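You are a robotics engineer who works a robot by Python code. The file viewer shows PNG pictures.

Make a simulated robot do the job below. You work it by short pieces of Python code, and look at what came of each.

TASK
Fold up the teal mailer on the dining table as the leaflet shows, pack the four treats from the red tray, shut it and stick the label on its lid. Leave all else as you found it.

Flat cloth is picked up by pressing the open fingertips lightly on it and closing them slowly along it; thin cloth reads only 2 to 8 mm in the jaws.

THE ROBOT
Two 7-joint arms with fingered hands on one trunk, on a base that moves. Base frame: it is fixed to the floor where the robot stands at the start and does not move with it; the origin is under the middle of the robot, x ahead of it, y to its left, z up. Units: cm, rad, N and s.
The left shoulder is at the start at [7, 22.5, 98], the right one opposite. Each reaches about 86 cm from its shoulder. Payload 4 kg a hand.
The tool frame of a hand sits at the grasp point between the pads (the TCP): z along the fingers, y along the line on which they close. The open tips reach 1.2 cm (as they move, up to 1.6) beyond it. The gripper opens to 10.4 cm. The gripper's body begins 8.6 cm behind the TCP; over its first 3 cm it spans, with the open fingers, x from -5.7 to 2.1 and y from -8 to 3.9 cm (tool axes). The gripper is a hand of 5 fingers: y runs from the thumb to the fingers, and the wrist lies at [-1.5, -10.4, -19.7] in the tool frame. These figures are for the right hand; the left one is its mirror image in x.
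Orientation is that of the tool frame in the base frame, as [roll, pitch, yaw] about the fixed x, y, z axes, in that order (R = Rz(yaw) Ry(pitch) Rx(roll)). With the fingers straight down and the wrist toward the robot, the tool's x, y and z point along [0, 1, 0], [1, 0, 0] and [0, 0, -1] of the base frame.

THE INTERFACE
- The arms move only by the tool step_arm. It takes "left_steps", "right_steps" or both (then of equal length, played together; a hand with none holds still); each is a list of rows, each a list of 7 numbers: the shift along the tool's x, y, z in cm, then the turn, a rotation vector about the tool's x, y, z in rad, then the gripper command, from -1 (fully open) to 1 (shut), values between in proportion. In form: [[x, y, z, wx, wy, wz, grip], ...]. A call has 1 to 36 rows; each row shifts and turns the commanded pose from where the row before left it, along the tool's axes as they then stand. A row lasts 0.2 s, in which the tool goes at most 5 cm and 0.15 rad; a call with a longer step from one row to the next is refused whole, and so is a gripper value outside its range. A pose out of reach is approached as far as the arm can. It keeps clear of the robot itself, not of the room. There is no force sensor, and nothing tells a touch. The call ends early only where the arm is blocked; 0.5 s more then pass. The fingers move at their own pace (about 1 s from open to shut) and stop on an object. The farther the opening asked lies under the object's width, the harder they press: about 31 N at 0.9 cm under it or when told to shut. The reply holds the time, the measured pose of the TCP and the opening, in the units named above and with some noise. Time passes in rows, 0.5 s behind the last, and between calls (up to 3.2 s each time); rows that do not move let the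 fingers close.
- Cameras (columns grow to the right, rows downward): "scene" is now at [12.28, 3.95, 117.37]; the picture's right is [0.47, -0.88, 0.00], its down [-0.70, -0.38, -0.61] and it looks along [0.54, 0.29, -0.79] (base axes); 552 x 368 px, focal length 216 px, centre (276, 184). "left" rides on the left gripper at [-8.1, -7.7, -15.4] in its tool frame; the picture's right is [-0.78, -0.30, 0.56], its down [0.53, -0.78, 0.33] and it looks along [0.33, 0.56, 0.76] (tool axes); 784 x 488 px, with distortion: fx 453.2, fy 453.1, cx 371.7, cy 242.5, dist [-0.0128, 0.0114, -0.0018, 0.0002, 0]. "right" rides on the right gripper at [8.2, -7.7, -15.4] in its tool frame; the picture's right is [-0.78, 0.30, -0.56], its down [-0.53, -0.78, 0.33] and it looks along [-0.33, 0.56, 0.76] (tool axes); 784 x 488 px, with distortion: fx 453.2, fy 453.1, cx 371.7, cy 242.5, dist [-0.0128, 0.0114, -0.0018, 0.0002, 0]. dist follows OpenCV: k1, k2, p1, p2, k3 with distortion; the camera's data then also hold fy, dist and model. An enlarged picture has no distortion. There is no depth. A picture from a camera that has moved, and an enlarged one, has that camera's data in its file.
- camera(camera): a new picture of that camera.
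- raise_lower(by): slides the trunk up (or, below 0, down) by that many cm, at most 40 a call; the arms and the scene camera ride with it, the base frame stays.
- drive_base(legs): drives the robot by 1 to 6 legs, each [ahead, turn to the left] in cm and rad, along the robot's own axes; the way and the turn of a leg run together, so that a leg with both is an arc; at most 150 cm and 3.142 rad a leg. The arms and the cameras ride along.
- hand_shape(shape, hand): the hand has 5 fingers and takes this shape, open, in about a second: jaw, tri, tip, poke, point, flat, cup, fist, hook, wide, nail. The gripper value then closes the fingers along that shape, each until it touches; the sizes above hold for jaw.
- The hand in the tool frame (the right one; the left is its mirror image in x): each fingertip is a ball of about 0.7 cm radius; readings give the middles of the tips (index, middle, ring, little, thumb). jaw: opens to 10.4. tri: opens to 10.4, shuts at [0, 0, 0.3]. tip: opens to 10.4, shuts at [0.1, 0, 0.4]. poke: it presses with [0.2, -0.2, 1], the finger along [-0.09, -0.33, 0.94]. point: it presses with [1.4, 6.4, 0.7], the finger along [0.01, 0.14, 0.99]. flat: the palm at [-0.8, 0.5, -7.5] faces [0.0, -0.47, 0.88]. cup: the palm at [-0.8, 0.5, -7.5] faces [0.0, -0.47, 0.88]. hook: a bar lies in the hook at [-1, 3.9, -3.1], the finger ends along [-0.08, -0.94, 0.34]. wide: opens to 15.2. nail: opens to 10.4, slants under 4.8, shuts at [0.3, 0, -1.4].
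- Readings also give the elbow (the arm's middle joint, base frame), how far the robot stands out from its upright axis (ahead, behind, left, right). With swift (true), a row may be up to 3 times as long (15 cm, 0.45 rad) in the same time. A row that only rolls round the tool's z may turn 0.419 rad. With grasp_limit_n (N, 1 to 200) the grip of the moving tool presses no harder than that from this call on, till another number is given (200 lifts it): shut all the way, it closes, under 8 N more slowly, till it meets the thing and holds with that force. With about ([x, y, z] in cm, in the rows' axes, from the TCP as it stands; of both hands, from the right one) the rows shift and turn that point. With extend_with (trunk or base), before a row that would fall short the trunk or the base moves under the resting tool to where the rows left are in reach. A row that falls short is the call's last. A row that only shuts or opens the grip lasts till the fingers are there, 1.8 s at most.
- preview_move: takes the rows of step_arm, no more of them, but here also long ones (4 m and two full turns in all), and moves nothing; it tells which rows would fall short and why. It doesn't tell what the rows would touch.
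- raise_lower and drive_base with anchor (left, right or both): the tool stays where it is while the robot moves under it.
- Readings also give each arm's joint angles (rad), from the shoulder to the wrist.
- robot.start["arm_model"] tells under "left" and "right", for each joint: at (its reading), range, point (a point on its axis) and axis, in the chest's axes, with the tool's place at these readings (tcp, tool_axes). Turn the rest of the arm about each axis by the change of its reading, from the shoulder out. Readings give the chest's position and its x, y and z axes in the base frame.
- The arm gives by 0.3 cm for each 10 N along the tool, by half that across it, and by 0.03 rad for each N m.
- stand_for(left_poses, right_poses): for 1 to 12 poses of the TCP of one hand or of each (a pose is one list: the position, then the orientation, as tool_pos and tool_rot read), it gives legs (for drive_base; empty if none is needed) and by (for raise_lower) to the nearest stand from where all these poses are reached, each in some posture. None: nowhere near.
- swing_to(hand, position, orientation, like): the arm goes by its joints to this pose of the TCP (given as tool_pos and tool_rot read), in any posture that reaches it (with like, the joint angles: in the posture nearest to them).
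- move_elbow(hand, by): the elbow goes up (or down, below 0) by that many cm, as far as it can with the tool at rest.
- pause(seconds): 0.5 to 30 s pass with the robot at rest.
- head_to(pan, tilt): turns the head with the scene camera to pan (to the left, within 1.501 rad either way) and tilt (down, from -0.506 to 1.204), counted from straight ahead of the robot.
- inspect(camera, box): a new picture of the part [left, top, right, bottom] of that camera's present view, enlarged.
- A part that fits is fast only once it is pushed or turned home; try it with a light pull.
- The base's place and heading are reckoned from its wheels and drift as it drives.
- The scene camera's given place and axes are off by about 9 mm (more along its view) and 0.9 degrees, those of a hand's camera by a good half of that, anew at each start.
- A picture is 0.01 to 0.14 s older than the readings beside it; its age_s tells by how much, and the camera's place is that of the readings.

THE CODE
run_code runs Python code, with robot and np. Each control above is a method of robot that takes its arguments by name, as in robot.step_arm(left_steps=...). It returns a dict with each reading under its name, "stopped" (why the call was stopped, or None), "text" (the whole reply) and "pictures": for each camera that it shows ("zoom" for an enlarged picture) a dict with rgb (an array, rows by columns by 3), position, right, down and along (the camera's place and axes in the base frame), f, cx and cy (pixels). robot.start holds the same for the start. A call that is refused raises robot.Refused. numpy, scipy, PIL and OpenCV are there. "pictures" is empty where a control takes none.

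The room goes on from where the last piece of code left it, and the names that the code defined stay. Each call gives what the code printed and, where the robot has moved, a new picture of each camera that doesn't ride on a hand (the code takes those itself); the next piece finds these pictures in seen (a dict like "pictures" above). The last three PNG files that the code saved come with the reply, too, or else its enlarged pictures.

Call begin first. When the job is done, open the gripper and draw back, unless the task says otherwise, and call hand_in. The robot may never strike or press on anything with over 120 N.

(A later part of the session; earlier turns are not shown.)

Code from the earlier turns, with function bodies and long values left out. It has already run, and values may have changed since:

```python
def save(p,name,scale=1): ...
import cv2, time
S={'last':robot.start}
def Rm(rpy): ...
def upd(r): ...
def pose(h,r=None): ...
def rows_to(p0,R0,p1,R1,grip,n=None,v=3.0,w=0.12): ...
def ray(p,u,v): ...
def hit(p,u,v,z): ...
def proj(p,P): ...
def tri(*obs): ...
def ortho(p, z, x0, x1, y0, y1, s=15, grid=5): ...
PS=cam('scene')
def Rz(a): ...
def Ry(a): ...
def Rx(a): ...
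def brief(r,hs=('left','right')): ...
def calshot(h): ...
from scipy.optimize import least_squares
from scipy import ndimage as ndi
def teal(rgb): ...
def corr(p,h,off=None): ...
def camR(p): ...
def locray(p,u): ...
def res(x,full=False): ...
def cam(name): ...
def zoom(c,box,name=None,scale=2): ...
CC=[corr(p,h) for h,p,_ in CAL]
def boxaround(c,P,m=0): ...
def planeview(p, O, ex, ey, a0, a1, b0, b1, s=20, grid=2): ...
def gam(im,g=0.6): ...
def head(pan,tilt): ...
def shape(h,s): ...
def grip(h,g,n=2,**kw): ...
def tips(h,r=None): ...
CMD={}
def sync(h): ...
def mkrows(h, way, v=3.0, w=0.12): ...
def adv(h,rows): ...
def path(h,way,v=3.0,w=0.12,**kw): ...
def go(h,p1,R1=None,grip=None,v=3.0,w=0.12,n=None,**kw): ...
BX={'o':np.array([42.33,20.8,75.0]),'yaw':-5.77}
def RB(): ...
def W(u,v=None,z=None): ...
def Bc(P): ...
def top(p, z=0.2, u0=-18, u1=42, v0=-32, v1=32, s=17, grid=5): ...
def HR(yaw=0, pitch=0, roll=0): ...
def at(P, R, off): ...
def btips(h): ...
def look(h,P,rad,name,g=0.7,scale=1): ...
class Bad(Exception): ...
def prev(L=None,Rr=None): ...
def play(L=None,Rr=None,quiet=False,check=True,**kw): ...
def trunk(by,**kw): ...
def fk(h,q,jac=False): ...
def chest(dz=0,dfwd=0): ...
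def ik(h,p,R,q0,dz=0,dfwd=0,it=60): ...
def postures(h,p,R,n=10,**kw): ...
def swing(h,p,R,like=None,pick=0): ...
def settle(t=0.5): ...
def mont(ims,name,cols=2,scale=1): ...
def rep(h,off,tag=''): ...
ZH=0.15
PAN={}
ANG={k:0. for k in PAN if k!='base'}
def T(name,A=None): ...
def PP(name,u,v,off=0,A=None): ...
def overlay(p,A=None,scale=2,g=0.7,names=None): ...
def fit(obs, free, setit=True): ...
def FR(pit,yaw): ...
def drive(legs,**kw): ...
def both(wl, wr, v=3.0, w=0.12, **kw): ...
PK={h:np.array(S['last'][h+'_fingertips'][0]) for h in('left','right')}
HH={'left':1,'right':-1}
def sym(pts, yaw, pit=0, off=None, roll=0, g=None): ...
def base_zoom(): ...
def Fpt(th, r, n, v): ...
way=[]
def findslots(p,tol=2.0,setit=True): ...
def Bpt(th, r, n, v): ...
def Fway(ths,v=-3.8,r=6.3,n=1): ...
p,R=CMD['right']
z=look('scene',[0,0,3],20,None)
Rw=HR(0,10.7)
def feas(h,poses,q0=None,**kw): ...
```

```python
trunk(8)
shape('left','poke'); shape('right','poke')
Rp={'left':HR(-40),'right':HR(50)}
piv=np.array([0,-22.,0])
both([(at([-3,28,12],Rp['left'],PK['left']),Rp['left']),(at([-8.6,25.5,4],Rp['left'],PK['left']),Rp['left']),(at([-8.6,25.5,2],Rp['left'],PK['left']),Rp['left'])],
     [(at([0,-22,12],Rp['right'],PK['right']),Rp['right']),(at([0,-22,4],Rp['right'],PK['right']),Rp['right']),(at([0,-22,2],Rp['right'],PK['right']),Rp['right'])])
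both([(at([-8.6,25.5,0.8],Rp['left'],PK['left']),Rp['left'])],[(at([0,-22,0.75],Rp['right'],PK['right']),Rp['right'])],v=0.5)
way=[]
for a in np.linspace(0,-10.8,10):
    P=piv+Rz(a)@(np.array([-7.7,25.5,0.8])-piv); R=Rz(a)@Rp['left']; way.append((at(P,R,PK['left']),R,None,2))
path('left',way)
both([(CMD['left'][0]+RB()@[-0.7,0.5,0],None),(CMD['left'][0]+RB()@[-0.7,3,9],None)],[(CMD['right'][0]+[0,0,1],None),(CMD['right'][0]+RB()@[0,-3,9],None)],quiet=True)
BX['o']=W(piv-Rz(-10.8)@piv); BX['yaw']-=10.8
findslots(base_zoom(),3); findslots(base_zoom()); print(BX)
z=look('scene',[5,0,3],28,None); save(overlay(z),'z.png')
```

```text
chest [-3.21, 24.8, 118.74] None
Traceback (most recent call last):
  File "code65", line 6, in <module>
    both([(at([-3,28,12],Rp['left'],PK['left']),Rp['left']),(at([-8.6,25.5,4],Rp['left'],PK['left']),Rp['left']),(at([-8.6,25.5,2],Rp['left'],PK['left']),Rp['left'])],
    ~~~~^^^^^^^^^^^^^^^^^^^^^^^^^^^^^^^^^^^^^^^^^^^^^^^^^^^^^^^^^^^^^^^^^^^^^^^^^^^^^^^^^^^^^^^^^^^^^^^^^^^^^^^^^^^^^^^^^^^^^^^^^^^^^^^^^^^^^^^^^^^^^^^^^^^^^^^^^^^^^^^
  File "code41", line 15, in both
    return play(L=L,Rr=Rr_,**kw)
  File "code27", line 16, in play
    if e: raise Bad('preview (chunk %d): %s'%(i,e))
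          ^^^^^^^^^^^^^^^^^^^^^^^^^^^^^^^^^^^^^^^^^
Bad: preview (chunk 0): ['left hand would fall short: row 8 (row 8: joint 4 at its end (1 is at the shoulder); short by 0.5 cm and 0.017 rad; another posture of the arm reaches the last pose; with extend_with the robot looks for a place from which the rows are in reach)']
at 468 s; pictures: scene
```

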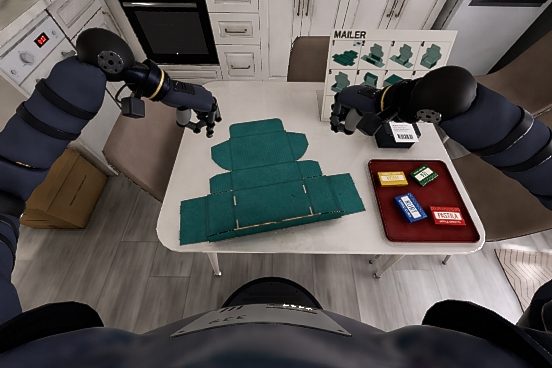

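```python
Rp={'left':HR(-55),'right':HR(50)}
both([(at([3,28,10],Rp['left'],PK['left']),Rp['left']),(at([0,27,4],Rp['left'],PK['left']),Rp['left']),(at([-8.6,26,2],Rp['left'],PK['left']),Rp['left'])],
     [(at([3,-22,10],Rp['right'],PK['right']),Rp['right']),(at([0,-22,4],Rp['right'],PK['right']),Rp['right']),(at([0,-22,2],Rp['right'],PK['right']),Rp['right'])])
both([(at([-8.6,26,0.8],Rp['left'],PK['left']),Rp['left'])],[(at([0,-22,0.75],Rp['right'],PK['right']),Rp['right'])],v=0.5)
way=[]
for a in np.linspace(0,-10.8,10):
    P=piv+Rz(a)@(np.array([-7.7,26,0.8])-piv); R=Rz(a)@Rp['left']; way.append((at(P,R,PK['left']),R,None,2))
path('left',way)
both([(CMD['left'][0]+RB()@[-0.7,0.5,0],None),(CMD['left'][0]+RB()@[1,3,9],None)],[(CMD['right'][0]+[0,0,1],None),(CMD['right'][0]+RB()@[0,-3,9],None)],quiet=True)
BX['o']=W(piv-Rz(-10.8)@piv); BX['yaw']-=10.8
findslots(base_zoom(),3); findslots(base_zoom()); print(BX)
z=look('scene',[5,0,3],28,None); save(overlay(z),'z.png')
```

```text
l [-8.49 26.25  2.35] err [0.   0.05 0.11] rot [-0.3 -0.1  0.2] w 0.0 t 470.9
r [  0.21 -22.12   2.25] err [ 0.04 -0.03 -0.04] rot [ 0.2 -0.1  0. ] w 0.0 t 470.9
l [-8.46 26.15  0.98] err [ 0.03 -0.04 -0.06] rot [-0.3 -0.1  0.2] w 0.0 t 472.0
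r [  0.15 -21.82   1.25] err [-0.03  0.28  0.21] rot [ 0.4 -0.3 -0.1] w 0.0 t 472.0
l [ 1.61 26.69  1.24] err [ 0.04 -0.08  0.2 ] rot [ 0.2 -0.1  0. ] w 0.0 t 476.5
slots 2 shift [0.03 0.02] turn 0.76 res 0.01
slots 2 shift [ 0.02 -0.01] turn 0.11 res 0.01
{'o': array([41.6 , 21.21, 75.  ]), 'yaw': np.float64(-3.61066771546932)}
at 478 s; pictures: scene, z.png
```

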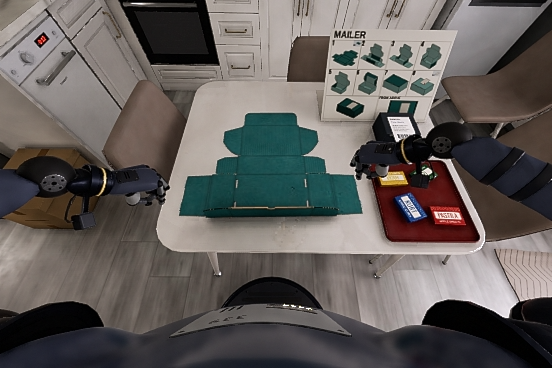

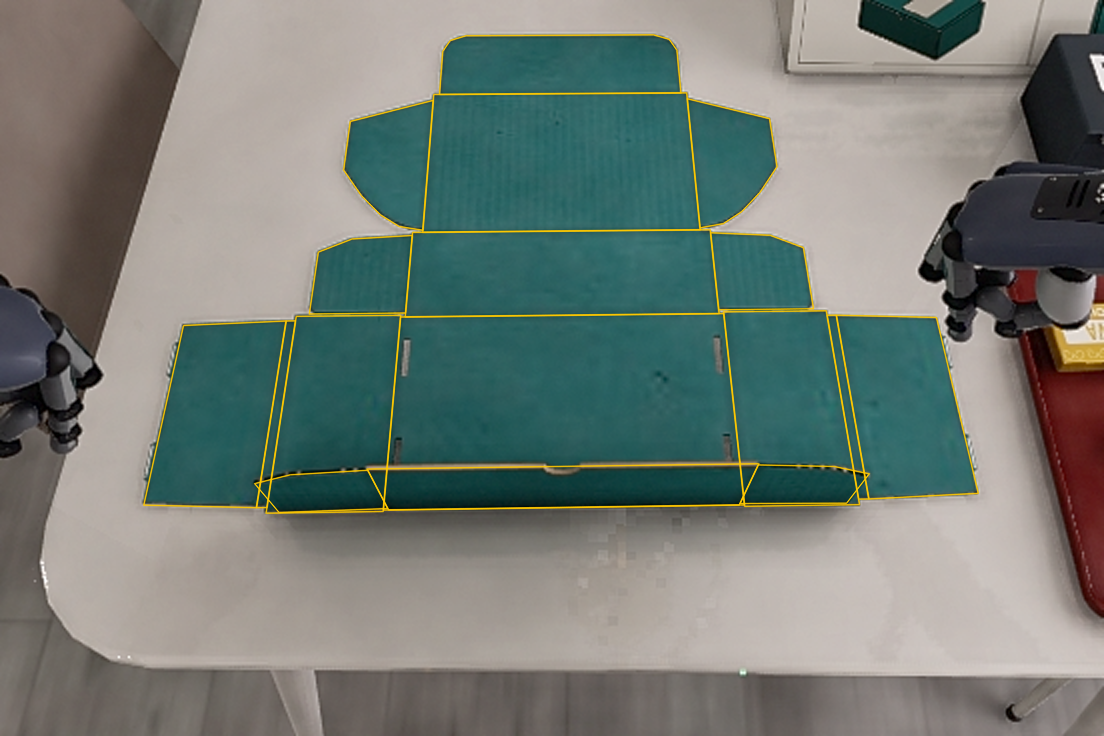

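```python
shape('left','tip'); shape('right','jaw'); grip('left',0.5); r=grip('left',0.5); print(r['left_fingertips'])
TTh={'left':np.array([0.03,-2.08,0.29]),'right':np.array([-0.03,-2.08,0.29])}
Ra=HR(-90,10); Rh=HR(80)
both([(at([8,30,10],HR(-80,10),TTh['left']),HR(-80,10))],[(W(2,-16,12),HR(70),-0.4)],quiet=True)
trunk(-9); head(0,1.0)
both([(at([12.3,21,5],Ra,TTh['left']),Ra),(at([12.3,20.5,1.8],Ra,TTh['left']),Ra)],[(W(2.5,-5,10),Rh),(W(2.5,-4,3),Rh)])
findslots(base_zoom(),setit=False)
both([(at([12.3,20.3,0.6],Ra,TTh['left']),Ra)],[(W(2.5,-4,0.8),Rh)],v=0.6)
def side(h,u,v,z,pit,off,n=None,yaw=90,g=None):
    s=HH[h]; R=HR(-s*yaw,pit); w=(at([u,s*v,z],R,off),R,g); return w+(n,) if n else w
o=TTh['left']
path('left',[side('left',12.3,19.35,0.6,10,o,4),side('left',12.3,19.3,0.6,24,o,3),side('left',12.3,19.25,0.65,38,o,3),side('left',12.3,19.2,1.2,40,o,3),side('left',12.3,19.0,2.2,40,o,3)]); rep('left',o)
z=look('left',Bc(tips('left')[4]),4.5,'z.png')
```

```text
[[-0.01, 1.99, 0.39], [0.77, -0.32, -4.71], [2.46, -0.65, -5.46], [3.62, -0.84, -6.22], [0.04, -2.1, 0.26]]
chest [-3.2, 24.74, 109.87] None
l [12.13 18.52  2.45] err [-0.14  0.02  0.  ] rot [-0.2  0.1  0.1] w 2.67 t 489.9
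r [ 2.44 -4.08  2.98] err [-0.06 -0.08 -0.02] rot [ 0.   0.1 -0. ] w 7.17 t 489.9
slots 2 shift [-0.08  0.  ] turn 0.03 res 0.01
l [12.16 18.2   1.47] err [-0.11 -0.1   0.22] rot [-0.1 -0.1  0.1] w 2.68 t 491.1
r [ 2.56 -3.81  1.33] err [0.06 0.19 0.53] rot [ 0.5 -0.3 -0. ] w 7.1 t 491.1
l [12.2  17.74  3.66] err [-0.07  0.14 -0.1 ] rot [ 0.4 -0.3  0.1] w 2.8 t 494.7
 cmd [12.3 19.   2.2] is [12.23 19.33  2.3 ] tips [12.19 16.14  4.84 12.24 19.33  2.3 ]
at 495 s; pictures: scene, z.png
```

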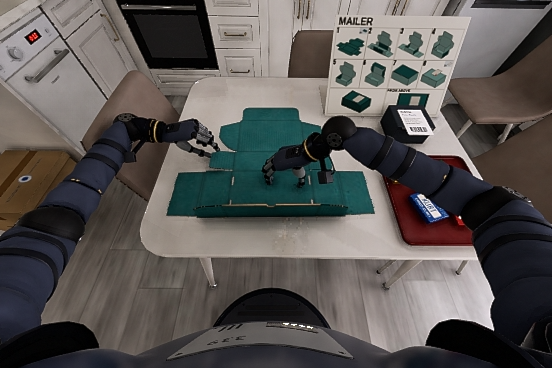

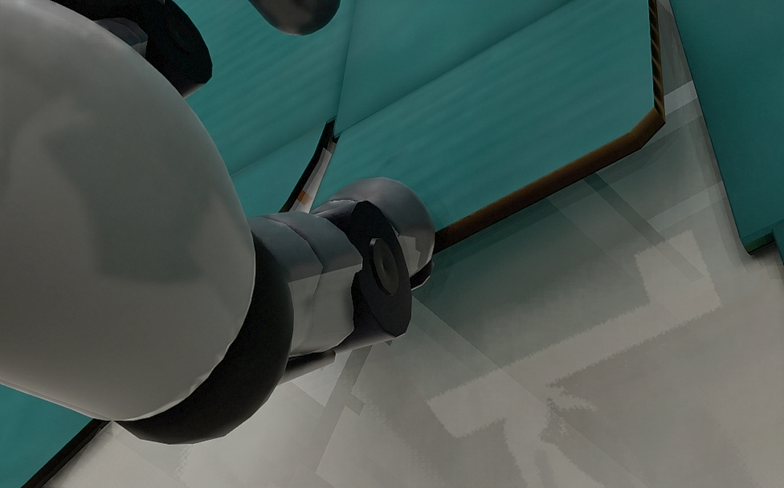

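```python
def Spt(th,r,n,v0=11.8):
    a=np.radians(th); return v0+r*np.cos(a)+n*np.sin(a), ZH+r*np.sin(a)-n*np.cos(a)
way=[]
for th,r,n,pit in [(22,7.45,0,40),(30,7.45,0,40),(38,7.45,0.05,40),(47,7.4,0.3,40),(56,7.25,0.65,40),(65,6.8,0.87,36),(74,6.1,0.87,27),(83,5.6,0.87,15),(92,5.4,0.87,3)]:
    way.append(side('left',12.6,*Spt(th,r,n),pit,o,2))
path('left',way); rep('left',o)
ANG['eBL']=92
z=look('scene',[10,12,3],12,None); save(overlay(z),'z.png')
```

```text
l [12.57 10.29  6.08] err [ 0.   -0.12  0.1 ] rot [ 0.2 -0.3  0.2] w 2.6 t 499.4
 cmd [12.6  12.48  5.58] is [12.63 12.38  5.65] tips [12.59  8.31  5.77 12.64 12.39  5.64]
at 500 s; pictures: scene, z.png
```

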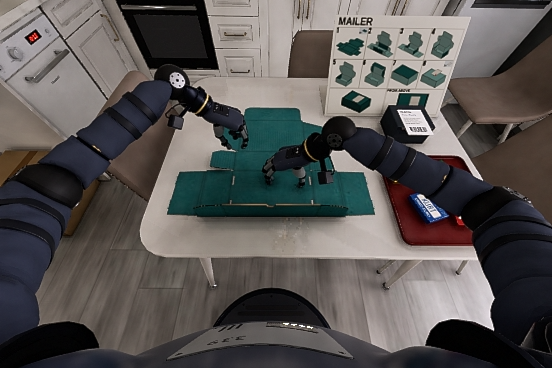

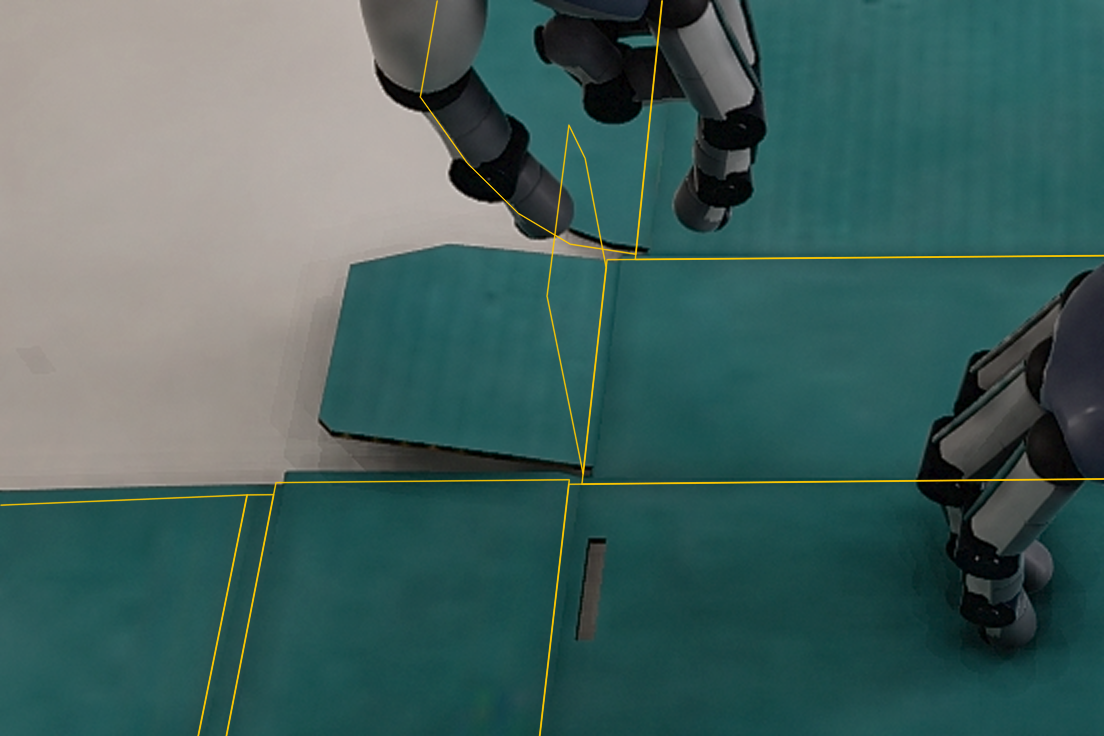

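```python
findslots(base_zoom())
ANG['eBL']=15; fit([(z,2,'eBL',13.85,19,350,264),(z,2,'eBL',15.1,16.5,449,244),(z,2,'eBL',8.4,19,320,422)],['eBL'])
TNh={'left':np.array([-0.15,-2.6,-1.5]),'right':np.array([0.15,-2.6,-1.5])}; on=TNh['left']
path('left',[side('left',12,23,8,14,o)],quiet=True)
shape('left','nail'); grip('left',0.3); grip('left',0.3)
path('left',[side('left',11.8,21,3,14,on)],quiet=True)
path('left',[side('left',11.8,20.5,1.0,14,on,3),side('left',11.8,17.6,1.0,14,on,5)]); print(btips('left')[[0,4]])
way=[side('left',11.8,*Spt(th,5.9,0.87),pit,on,n) for th,pit,n in [(24,16,2),(35,18,1),(46,18,1),(57,16,1),(68,12,1),(79,6,1),(90,0,1),(100,-5,1)]]
path('left',way); rep('left',on)
ANG['eBL']=100; z1=look('scene',[10,12,3],12,None); a=overlay(z1,scale=1.5)
path('left',[side('left',11.8,12.9,6.1,0,on),side('left',11.8,14.2,6.3,0,on),side('left',11.8,14.5,12,0,on),side('left',11.8,18,14,0,on)],v=2)
ANG['eBL']=85; z2=look('scene',[10,12,3],12,None); mont([a,overlay(z2,scale=1.5)],'z.png')
```

```text
slots 2 shift [ 0.   -0.15] turn -0.89 res 0.01
{'eBL': 12.9} res 0.8
l [12.06 14.84  0.25] err [0.11 0.12 0.08] rot [-0.1 -0.1 -0.1] w 3.73 t 507.8
[[11.9  12.79  2.2 ]
 [11.93 17.83  1.05]]
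l [11.91  9.14  4.45] err [-0.04 -0.04  0.06] rot [-0.  -0.3  0. ] w 3.65 t 510.1
 cmd [11.8  11.63  6.11] is [11.74 11.61  6.17] tips [11.75  6.58  5.64 11.87 11.64  6.14]
l [11.83 15.5  12.36] err [-0.12  0.1  -0.14] rot [-0.1 -0.3 -0.1] w 3.63 t 512.6
at 513 s; pictures: scene, z.png
```

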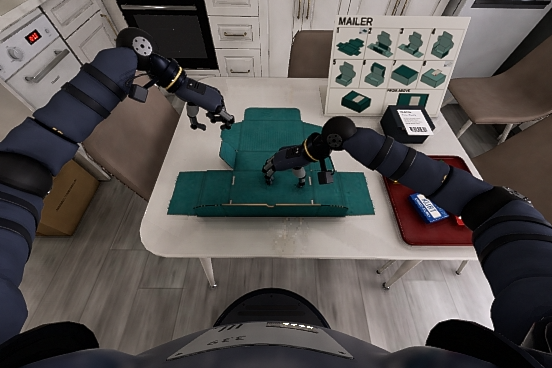

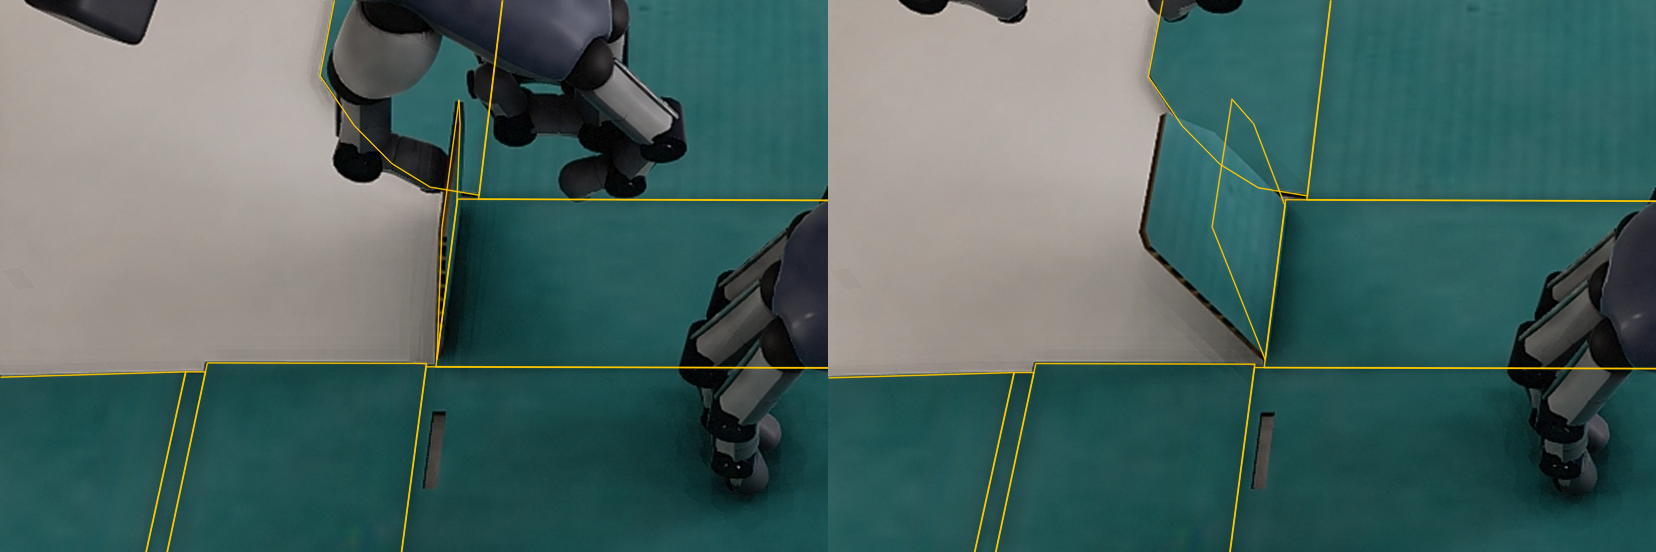

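```python
ANG['eBL']=65; fit([(z2,1.5,'eBL',13.85,19,1163-828,114),(z2,1.5,'eBL',8.4,19,1142-828,236)],['eBL'])
```

```text
{'eBL': 64.4} res 2.1
at 513 s; pictures: none, as the robot has not moved
```

```python
shape('left','tip')
Rh=HR(88)
path('right',[(CMD['right'][0]+[0,0,2.5],None),(W(-0.8,-0.5,3),Rh)],quiet=True); go('right',W(-0.8,-0.5,0.6),v=0.8)
findslots(base_zoom())
Re=HR(-90,0)
TP=np.array([0,0,0.33])
path('left',[(at([12.7,12.3,11],Re,TP),Re,-0.5),(at([12.7,12.3,5.55],Re,TP),Re)],v=2)
path('left',[(at([12.7,12.3,5.55],Re,TP),Re,0.2,2),(at([12.7,11.9,5.55],Re,TP),Re,0.6,2),(None,None,1,3)],grasp_limit_n=12)
print(btips('left')[[0,4]])
ANG['eBL']=90; save(overlay(look('scene',[10,10,3],12,None)),'z.png')
```

```text
r [-0.81 -0.33  1.36] err [-0.01  0.17  0.76] rot [ 0.5 -0.4 -0.1] w 7.22 t 516.6
slots not found [[ 3.98 11.42]]
l [12.66 12.15  6.02] err [-0.04 -0.15  0.14] rot [-0.1 -0.2 -0.1] w 7.83 t 519.6
l [12.59 11.87  6.1 ] err [-0.11 -0.03  0.22] rot [-0.1 -0.3 -0. ] w 1.03 t 523.4
[[12.3  11.29  5.93]
 [12.5  12.54  6.  ]]
at 523 s; pictures: scene, z.png
```

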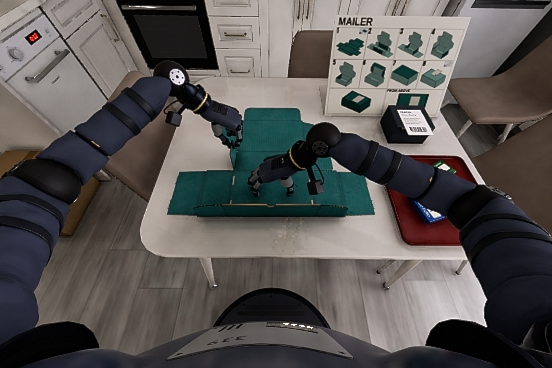

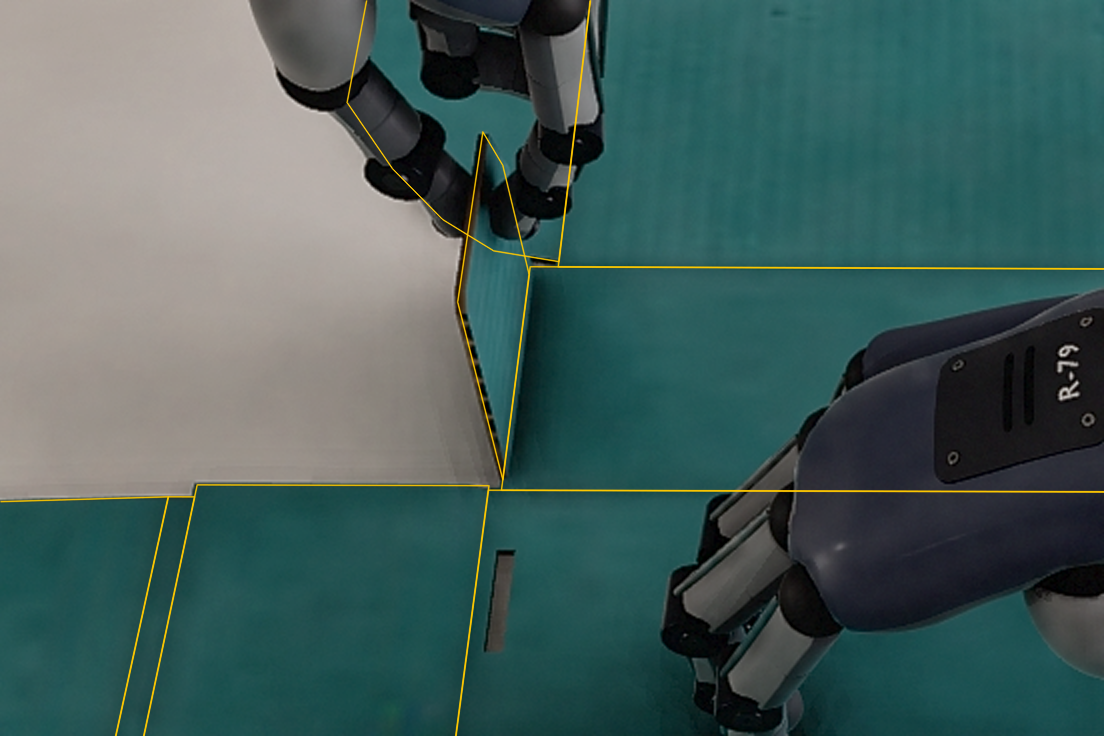

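```python
grip('left',1); print(S['last']['left_gripper_width'],btips('left')[[0,4]])
p0,Rl0=CMD['left']; Ptip=np.array([0.15,0,0.1]); 
Ptip=Rl0.T@(tips('left')[[0,4]].mean(0)-pose('left')[0]); P0=Bc(p0+Rl0@Ptip); print(Ptip,P0)
def backarc(th,fr=0.35):
    c=np.array([7.75,0,ZH]); P=c+Ry(-th)@(P0-c); R=RB()@Ry(-th*fr)@RB().T@Rl0
    return (at(P,R,Ptip),R,None,1)
path('left',[backarc(t) for t in (3,8,14,21,28,36,45)])
print(btips('left')[[0,4]])
ANG['B']=45; save(overlay(look('scene',[10,0,8],26,None)),'z.png')
```

```text
0.9 [[12.29 11.27  5.95]
 [12.49 12.52  6.02]]
[-0.19 -0.04  0.14] [12.51 11.94  5.74]
l [ 7.6  12.07  7.64] err [ 0.29  0.17 -0.01] rot [-0.3 -0.4  0.1] w 0.59 t 526.0
[[ 7.52 11.46  7.34]
 [ 7.7  12.73  7.46]]
at 526 s; pictures: scene, z.png
```

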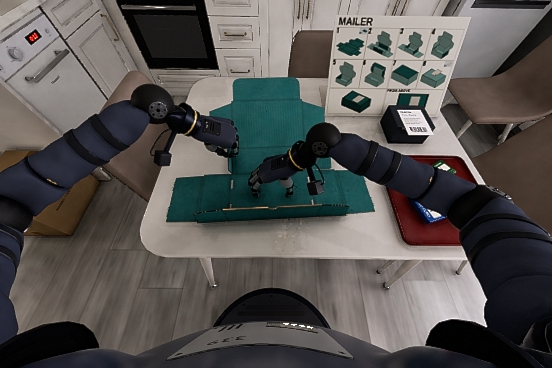

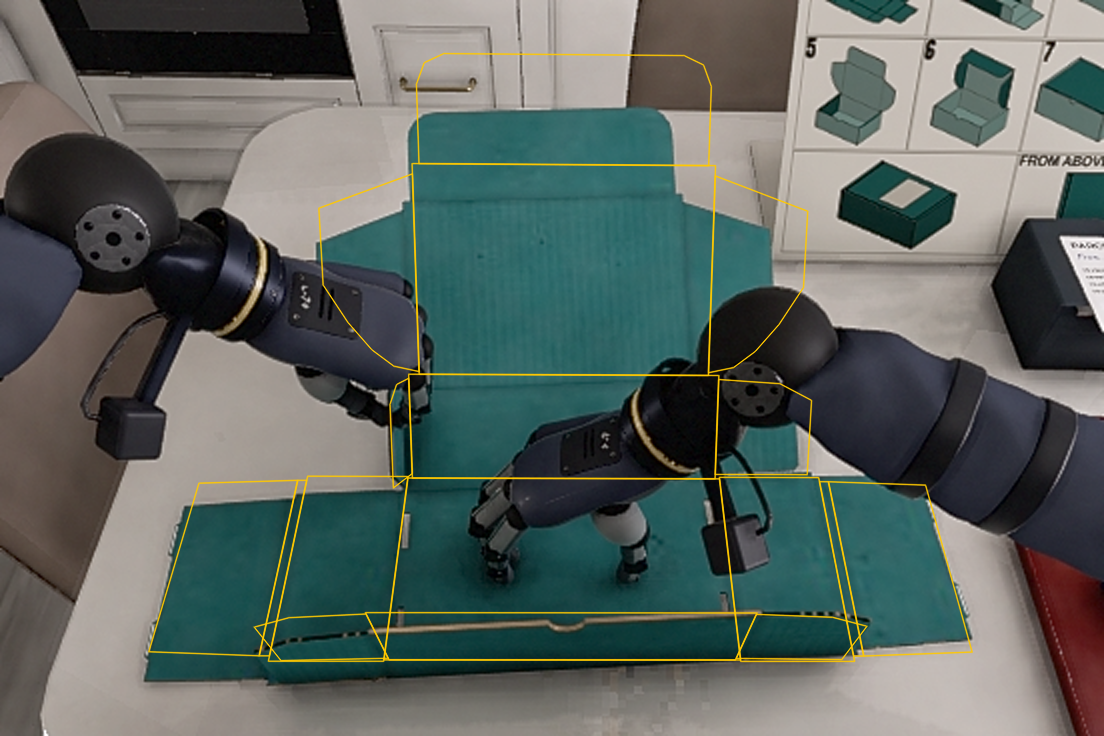

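```python
def autofit(pics,free,names=None,rng=(1.6,1.0,0.5,0.3),setit=True,verbose=True):
    if isinstance(pics,dict): pics=[pics]
    names=names or list(PAN); smp=[]
    for k in names:
        poly=np.array(PAN[k][3]); cen=poly.mean(0)
        for a,b in zip(poly,np.roll(poly,-1,0)):
            Ln=np.linalg.norm(b-a); t=(b-a)/Ln; nrm=np.array([t[1],-t[0]]); nrm*=np.sign(nrm@((a+b)/2-cen))
            for s in np.arange(0.5,Ln-0.4,0.7): smp.append((k,a+t*s,t,nrm))
    A=dict(ANG); x=np.array([A.get(k,0) for k in free],float); x00=x.copy()
    ks=np.array([s[0] for s in smp]); P2=np.array([s[1] for s in smp]); T2=np.array([s[2] for s in smp]); N2=np.array([s[3] for s in smp])
    def pts(x,Q,offs):
        A.update(zip(free,x)); out=np.zeros((len(Q),3))
        for k in names:
            R,t=T(k,A); m=ks==k; out[m]=np.c_[Q[m],ZH+offs[m]]@R.T+t
        return W(out)
    TE=[(cv2.GaussianBlur(teal(p['rgb']),(0,0),0.7),p['rgb'][...,0].astype(float)) for p in pics]
    for rg in rng:
        data=[]
        for p,(te,red) in zip(pics,TE):
            z0=np.zeros(len(P2)); X=pts(x,P2,z0); Nn=pts(x,P2,z0+1)-X
            offs=0.12*np.sign(((p['position']-X)*Nn).sum(1))
            X=pts(x,P2,offs); uv=proj(p,X); tt=proj(p,pts(x,P2+0.3*T2,offs))-uv; nn=proj(p,pts(x,P2+0.3*N2,offs))-uv
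            tt/=np.linalg.norm(tt,axis=1)[:,None]+1e-9; n=np.c_[tt[:,1],-tt[:,0]]; n*=np.sign((n*nn).sum(1))[:,None]
            sc=p['f']/np.linalg.norm(X-p['position'],axis=1); ss=np.linspace(-1,1,41)[None]*(rg*sc[:,None]+2)
            gx=(uv[:,:1]+ss*n[:,:1]); gy=(uv[:,1:]+ss*n[:,1:]); pr=ndi.map_coordinates(te,[gy,gx],order=1,cval=np.nan)
            idx=[];tg=[]
            for i in range(len(uv)):
                if np.isnan(pr[i]).any(): continue
                c=np.nonzero((pr[i,:-1]>0.2)&(pr[i,1:]<=0.2))[0]
                if len(c)==0: continue
                j=c[np.abs(c-19.5).argmin()]; s=ss[i,j]+(pr[i,j]-0.2)/(pr[i,j]-pr[i,j+1])*(ss[i,1]-ss[i,0]); q=uv[i]+s*n[i]
                o_=q+n[i]*(0.45*sc[i]+1.5)
                if ndi.map_coordinates(red,[[o_[1]],[o_[0]]],order=1)[0]<95: continue
                idx.append(i);tg.append(q)
            if idx: data.append((p,offs,np.array(idx),np.array(tg),n[idx],sc[idx]))
        def f(x): return np.r_[np.concatenate([((proj(p,pts(x,P2,of)[i])-tg)*n).sum(1)/sc for p,of,i,tg,n,sc in data]),0.004*(x-x00)]
        s=least_squares(f,x,loss='cauchy',f_scale=max(0.06,rg*0.25),diff_step=None,x_scale='jac',max_nfev=15); x=s.x
    if verbose: print({k:round(float(v),2) for k,v in zip(free,x)},'n',len(s.fun),'med',np.median(np.abs(s.fun)).round(3))
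    if setit:
        ANG.update(zip(free,x)); BX['o']=W(ANG.pop('du',0),ANG.pop('dv',0),0); BX['yaw']+=ANG.pop('dyaw',0)
POSE=['du','dv','dyaw']
z=look('scene',[8,0,6],30,None)
autofit(z,POSE,['iL','iR','oL','oR'])
ANG['B']=35
autofit(z,['B','lid'],['lid','dL','dR','tuck','eBR'],rng=(2.5,1.5,0.7,0.3))
save(overlay(z),'z.png'); print(btips('left')[[0,4]],btips('right'))
```

```text
{'du': -0.63, 'dv': 0.17, 'dyaw': 3.43} n 87 med 0.057
{'B': 29.22, 'lid': -0.82} n 73 med 0.031
[[ 8.81 10.78  7.34]
 [ 9.07 12.03  7.46]] [[-0.56  4.17  0.89]
 [ 1.14  3.82  0.88]
 [ 2.72  3.9   1.28]
 [ 4.32  3.87  2.57]
 [-0.94 -4.47  1.  ]]
at 526 s; pictures: z.png
```

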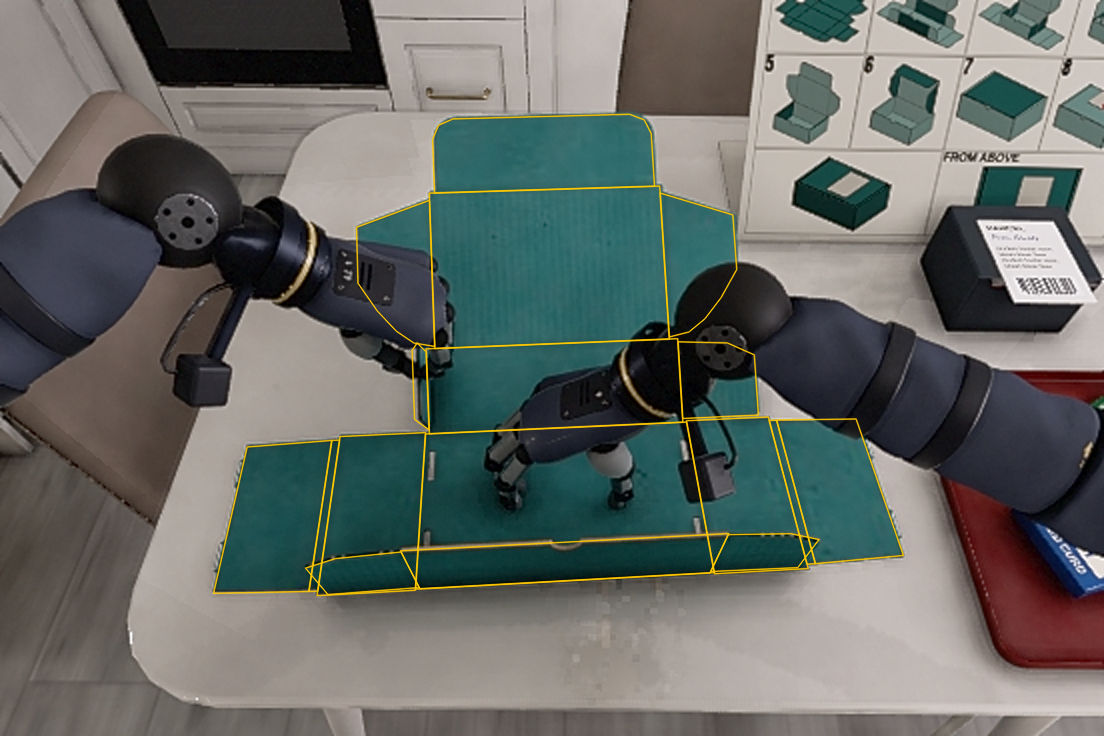

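```python
p0,Rl0=CMD['left']; P0=Bc(p0+Rl0@Ptip); print(P0)
path('left',[backarc(t,0.3) for t in (5,11,18,25,32,38)])
z=look('scene',[6,0,8],30,None)
autofit(z,POSE,['iL','iR','oL','oR']); ANG['B']=58
autofit(z,['B','lid'],['lid','dL','dR','tuck','eBR'],rng=(3,1.5,0.7,0.3)); a=overlay(z,scale=1.5)
grip('left',-0.3); settle(1)
z=look('scene',[6,0,8],30,None); ANG['B']=36
autofit(z,['B','lid'],['lid','dL','dR','tuck','eBR'],rng=(3,1.5,0.7,0.3)); mont([a,overlay(z,scale=1.5)],'z.png')
```

```text
[ 8.48 11.29  7.47]
l [ 3.99 11.2   6.62] err [ 0.07 -0.03  0.04] rot [-0.2 -0.5  0.5] w 0.6 t 527.8
{'du': 0.12, 'dv': 0.05, 'dyaw': -0.19} n 70 med 0.045
{'B': 78.27, 'lid': -22.07} n 79 med 0.075
{'B': 22.47, 'lid': 0.02} n 88 med 0.045
at 531 s; pictures: scene, z.png
```

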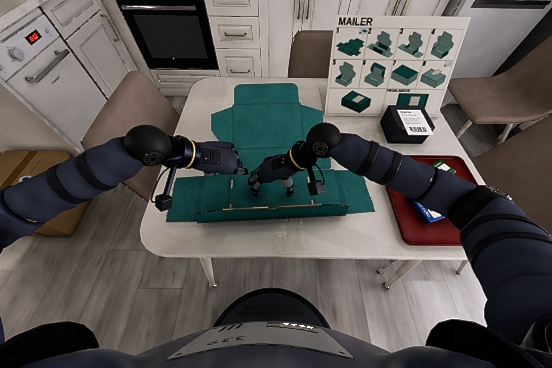

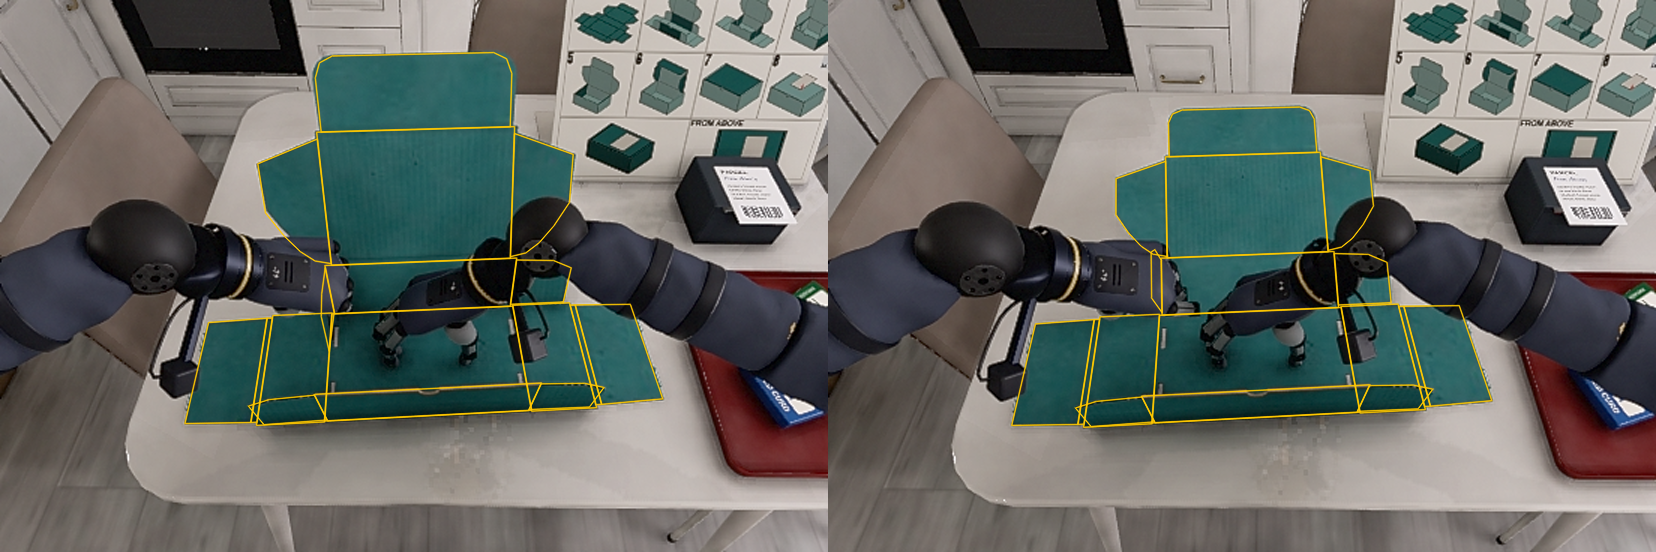

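```python
ANG['eBL']=64
both([(CMD['left'][0]+RB()@[-1,0,7],None),(W(0,26,16),HR(-70,5))],[(CMD['right'][0]+[0,0,10],None),(W(0,-18,14),HR(70))],quiet=True)
drive([[4,0]]); shape('left','flat'); head(0,1.0)
z=look('scene',[6,0,6],30,None)
autofit(z,POSE,['iL','iR','oL','oR']); autofit(z,['B','lid'],['lid','dL','dR','tuck','eBR']); autofit(z,['eBL'],['eBL'])
save(overlay(z),'z.png'); print(BX,Bc(chest()[0]))
TFh={'left':np.array([-4.13,5.62,-4.65]),'right':np.array([4.13,5.62,-4.65])}; tf=TFh['left']
def wp(P,R,off,n=None,g=None): return (at(P,R,off),R,g)+((n,) if n else ())
wayA=[wp([17,25,10],HR(-65,5),tf),wp([19,24,4.5],HR(-68,12),tf),wp([20.5,16,3.4],HR(-75,19),tf),wp([20.5,7.5,3.2],HR(-80,21),tf)]
feas('left',[w[:2] for w in wayA]+[wp(Bpt(t,6.3,0.87,7.5),HR(-85,20),tf)[:2] for t in (60,95,138)])
```

```text
[0.52, 24.13, -0.07] None
{'du': -0.01, 'dv': 0.33, 'dyaw': -0.04} n 37 med 0.049
{'B': -1.31, 'lid': 31.68} n 51 med 0.045
{'eBL': 72.32} n 10 med 0.028
{'o': array([41.09, 21.66, 75.  ]), 'yaw': np.float64(-1.3091295860602585)} [-40.34   1.83  34.63]
   l [ 0.75  0.92 -0.61  1.38  1.65 -1.25 -0.95] err 0.0 margin 0.76 elbow [-15.59  48.72  20.43]
   l [ 0.67  0.71 -0.44  1.12  1.61 -1.28 -1.23] err 0.0 margin 0.73 elbow [-13.9   43.92  15.73]
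   l [ 0.74  0.49 -0.41  0.94  1.58 -1.31 -1.39] err 0.0 margin 0.7 elbow [-10.27  37.55  14.  ]
   l [ 0.79  0.33 -0.46  0.88  1.54 -1.27 -1.4 ] err 0.0 margin 0.73 elbow [-8.2  32.71 13.68]
   l [ 0.61  0.54 -0.57  1.36  1.64 -1.23 -1.2 ] err 0.0 margin 0.78 elbow [-13.49  39.17  12.06]
   l [ 0.54  0.64 -0.59  1.56  1.66 -1.17 -1.1 ] err 0.0 margin 0.84 elbow [-15.79  41.91  12.28]
   l [ 0.42  0.71 -0.59  1.71  1.65 -1.09 -1.07] err 0.0 margin 0.81 elbow [-19.17  43.99  11.83]
at 536 s; pictures: scene, z.png
```

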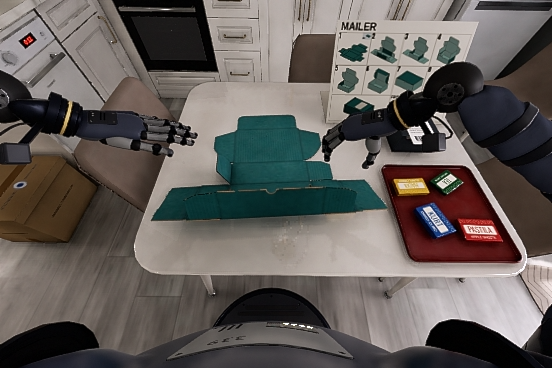

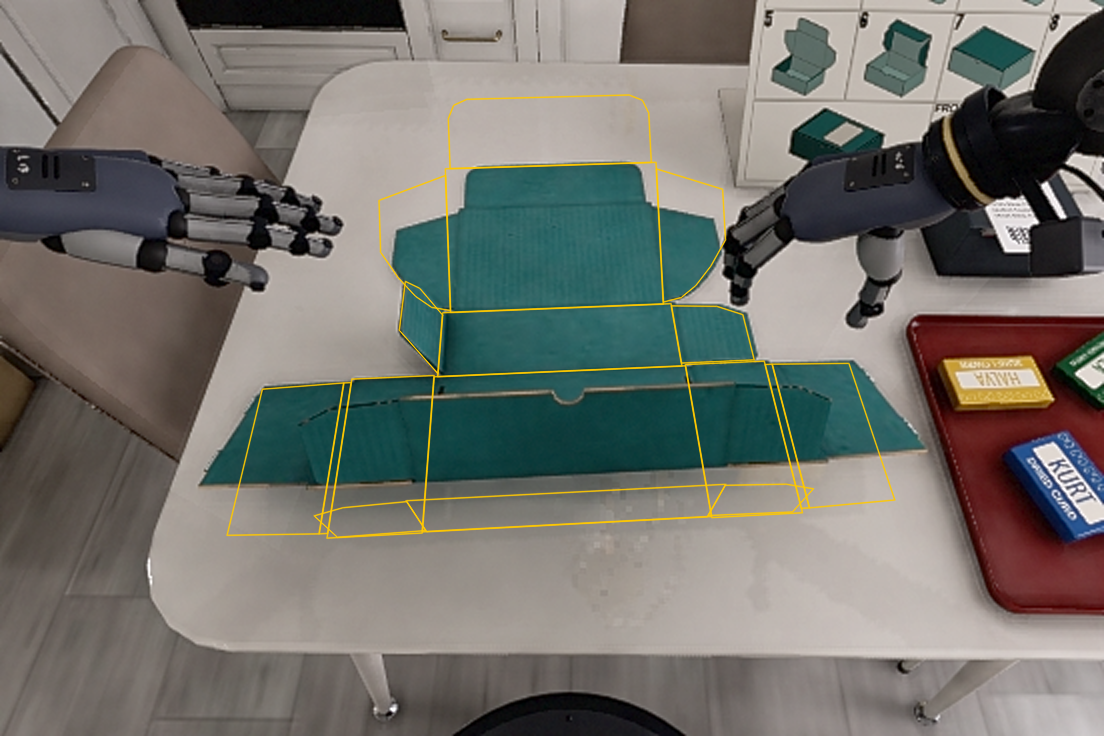

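```python
Rh=HR(88)
path('right',[(W(3,-6,19),Rh),(W(3,-0.5,12),Rh),(W(2.8,-0.5,5.5),Rh)],quiet=True)
path('right',[(W(2.2,-0.5,1.5),Rh,None,5),(W(-0.8,-0.5,1.5),Rh,None,3),(W(-0.8,-0.5,0.6),Rh,None,2)])
ANG.update(B=22,lid=0,eBL=66)
z=look('scene',[6,0,6],30,None)
autofit(z,POSE,['iL','iR','oL','oR']); autofit(z,['B'],['lid','dL','dR','tuck','eBR'],rng=(3,1.5,.7,.3)); autofit(z,['eBL'],['eBL'])
save(overlay(z),'z.png')
```

```text
r [-0.9  -0.31  1.27] err [-0.1   0.19  0.67] rot [ 0.3 -0.3  0. ] w 7.22 t 542.2
{'du': -0.17, 'dv': -0.36, 'dyaw': 0.29} n 79 med 0.042
{'B': 25.11} n 90 med 0.054
{'eBL': 69.79} n 14 med 0.066
at 542 s; pictures: scene, z.png
```

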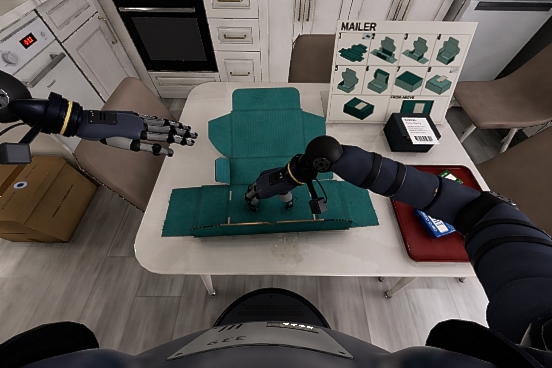

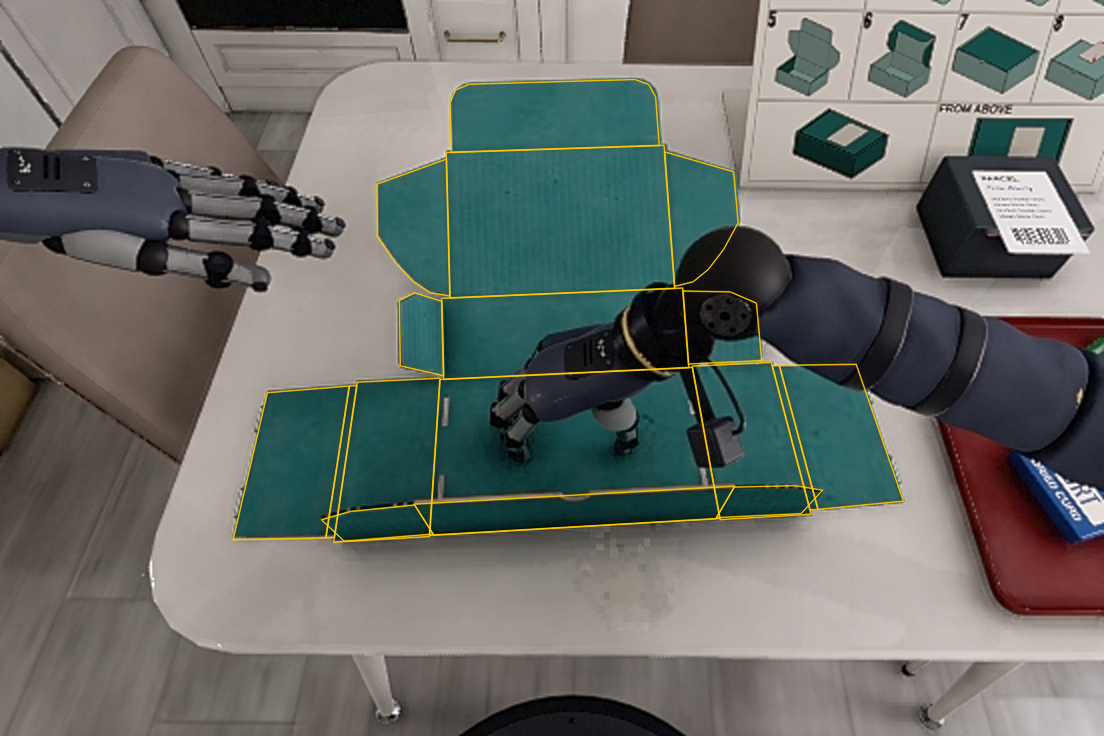

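```python
wayA=[wp([17,25,10],HR(-65,5),tf),wp([19,24,4.8],HR(-68,12),tf),wp([20.5,16,3.6],HR(-75,19),tf),wp([20.5,7.5,3.6],HR(-80,21),tf)]
path('left',wayA,v=2.5); print(btips('left'))
save(gam(cam('left')['rgb']),'l.png')
```

```text
Traceback (most recent call last):
  File "code77", line 3, in <module>
    path('left',wayA,v=2.5); print(btips('left'))
    ~~~~^^^^^^^^^^^^^^^^^^^
  File "code18", line 48, in path
    return play(L=rows,**kw) if h=='left' else play(Rr=rows,**kw)
           ~~~~^^^^^^^^^^^^^
  File "code27", line 23, in play
    raise Bad(str(msg)+str([(h,Bc(pose(h)[0])) for h in d]))
Bad: ('stopped in row 14 (left hand): the arm was blocked; the commanded pose is now the measured one', ['stopped in row 14 (left hand): the arm was blocked; the commanded pose is now the measured one'])[('left', array([21.94, 28.4 ,  0.16]))]
at 546 s; pictures: scene
```

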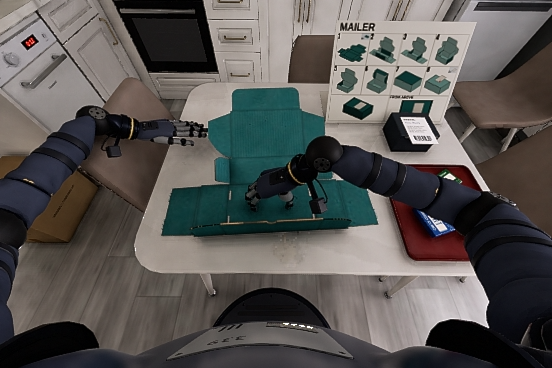

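```python
r=S['last']; print(r['left_joint angles'],Bc(r['left_elbow']),r['left_tool_rot'],btips('left'))
c,C=chest(); print(Bc(c+fk('left',r['left_joint angles'])[2]@C.T))
head(0.9,0.8); p=cam('scene'); save(gam(p['rgb']),'s.png',2)
save(gam(cam('left')['rgb']),'l.png')
```

```text
[0.81, 0.826, -0.787, 1.141, 1.88, -1.103, -1.253] [-12.87  46.7   19.45] [2.904, -0.018, 0.347] [[23.91 19.72  4.74]
 [26.44 19.56  4.65]
 [28.08 21.2   4.86]
 [29.19 24.41  5.16]
 [19.63 22.78  5.94]]
[[-32.55  17.51  34.57]
 [-32.16  24.5   34.58]
 [-26.89  31.5   29.97]
 [-12.91  46.77  19.52]
 [ -2.91  46.65  18.01]
 [ 17.77  42.74  16.87]
 [ 19.36  38.79  13.39]]
at 547 s; pictures: scene, s.png, l.png
```

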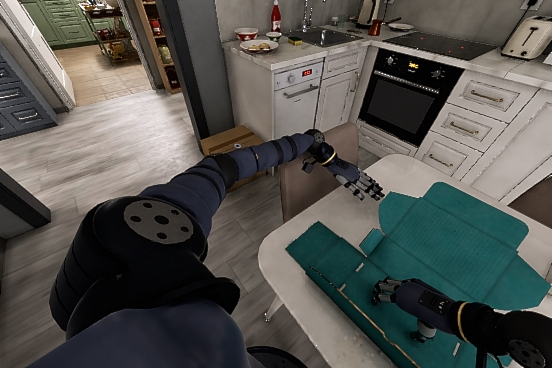

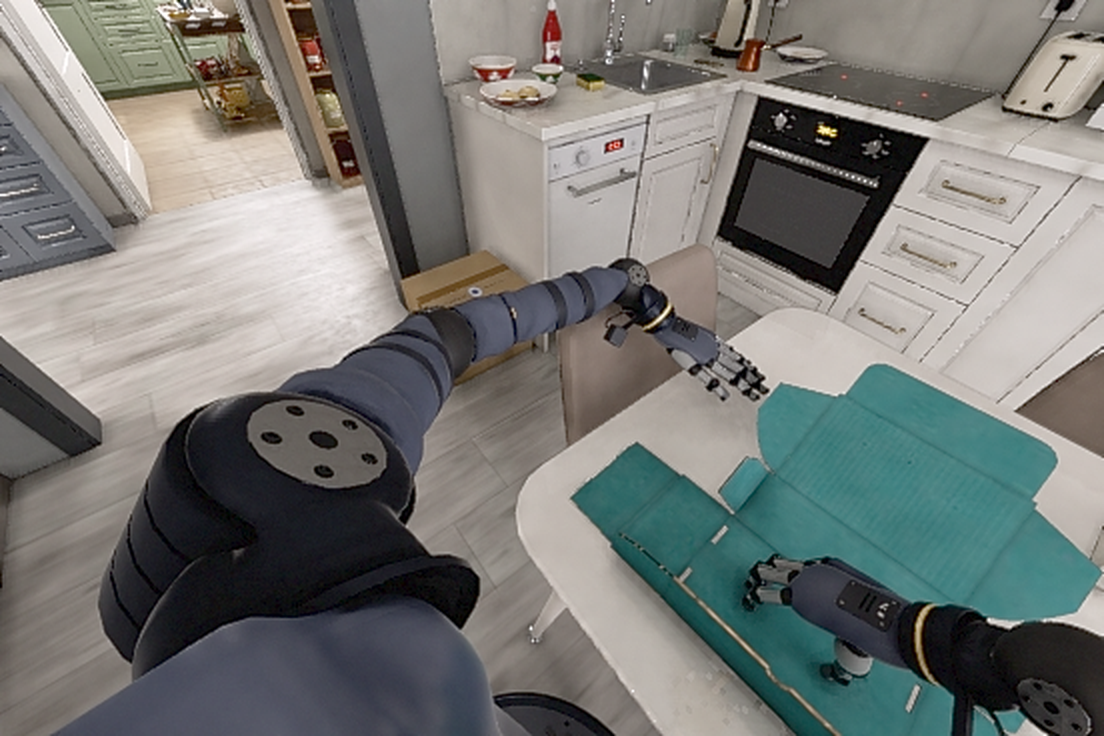

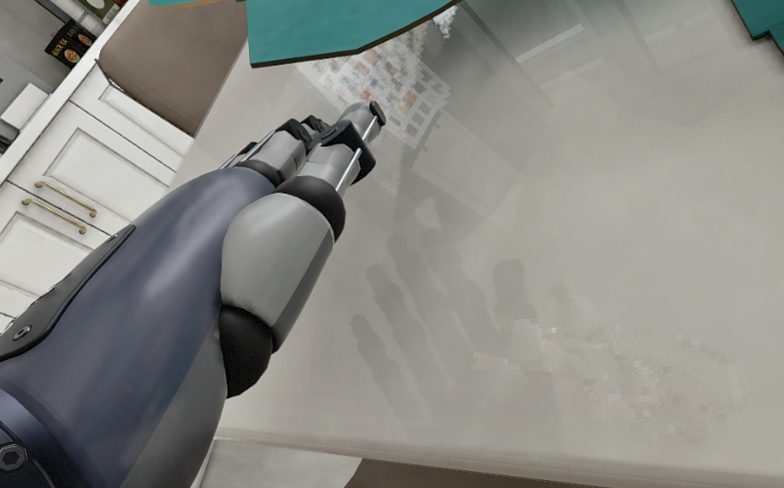

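```python
go('left',CMD['left'][0]+RB()@[-2,-2,10])
go('left',W(6,22,22),HR(-60,0),quiet=True)
pS=cam('scene'); save(gam(pS['rgb']),'s.png',2)
mont([gam(CC[0]['rgb']),gam(cv2.resize(corr(PS,'scene')['rgb'],(784,523))[:488])],'c.png')
```

```text
l [19.94 26.39 10.2 ] err [-0.07 -0.01  0.08] rot [-0.  -0.2  0.1] w 9.59 t 548.5
at 550 s; pictures: scene, s.png, c.png
```

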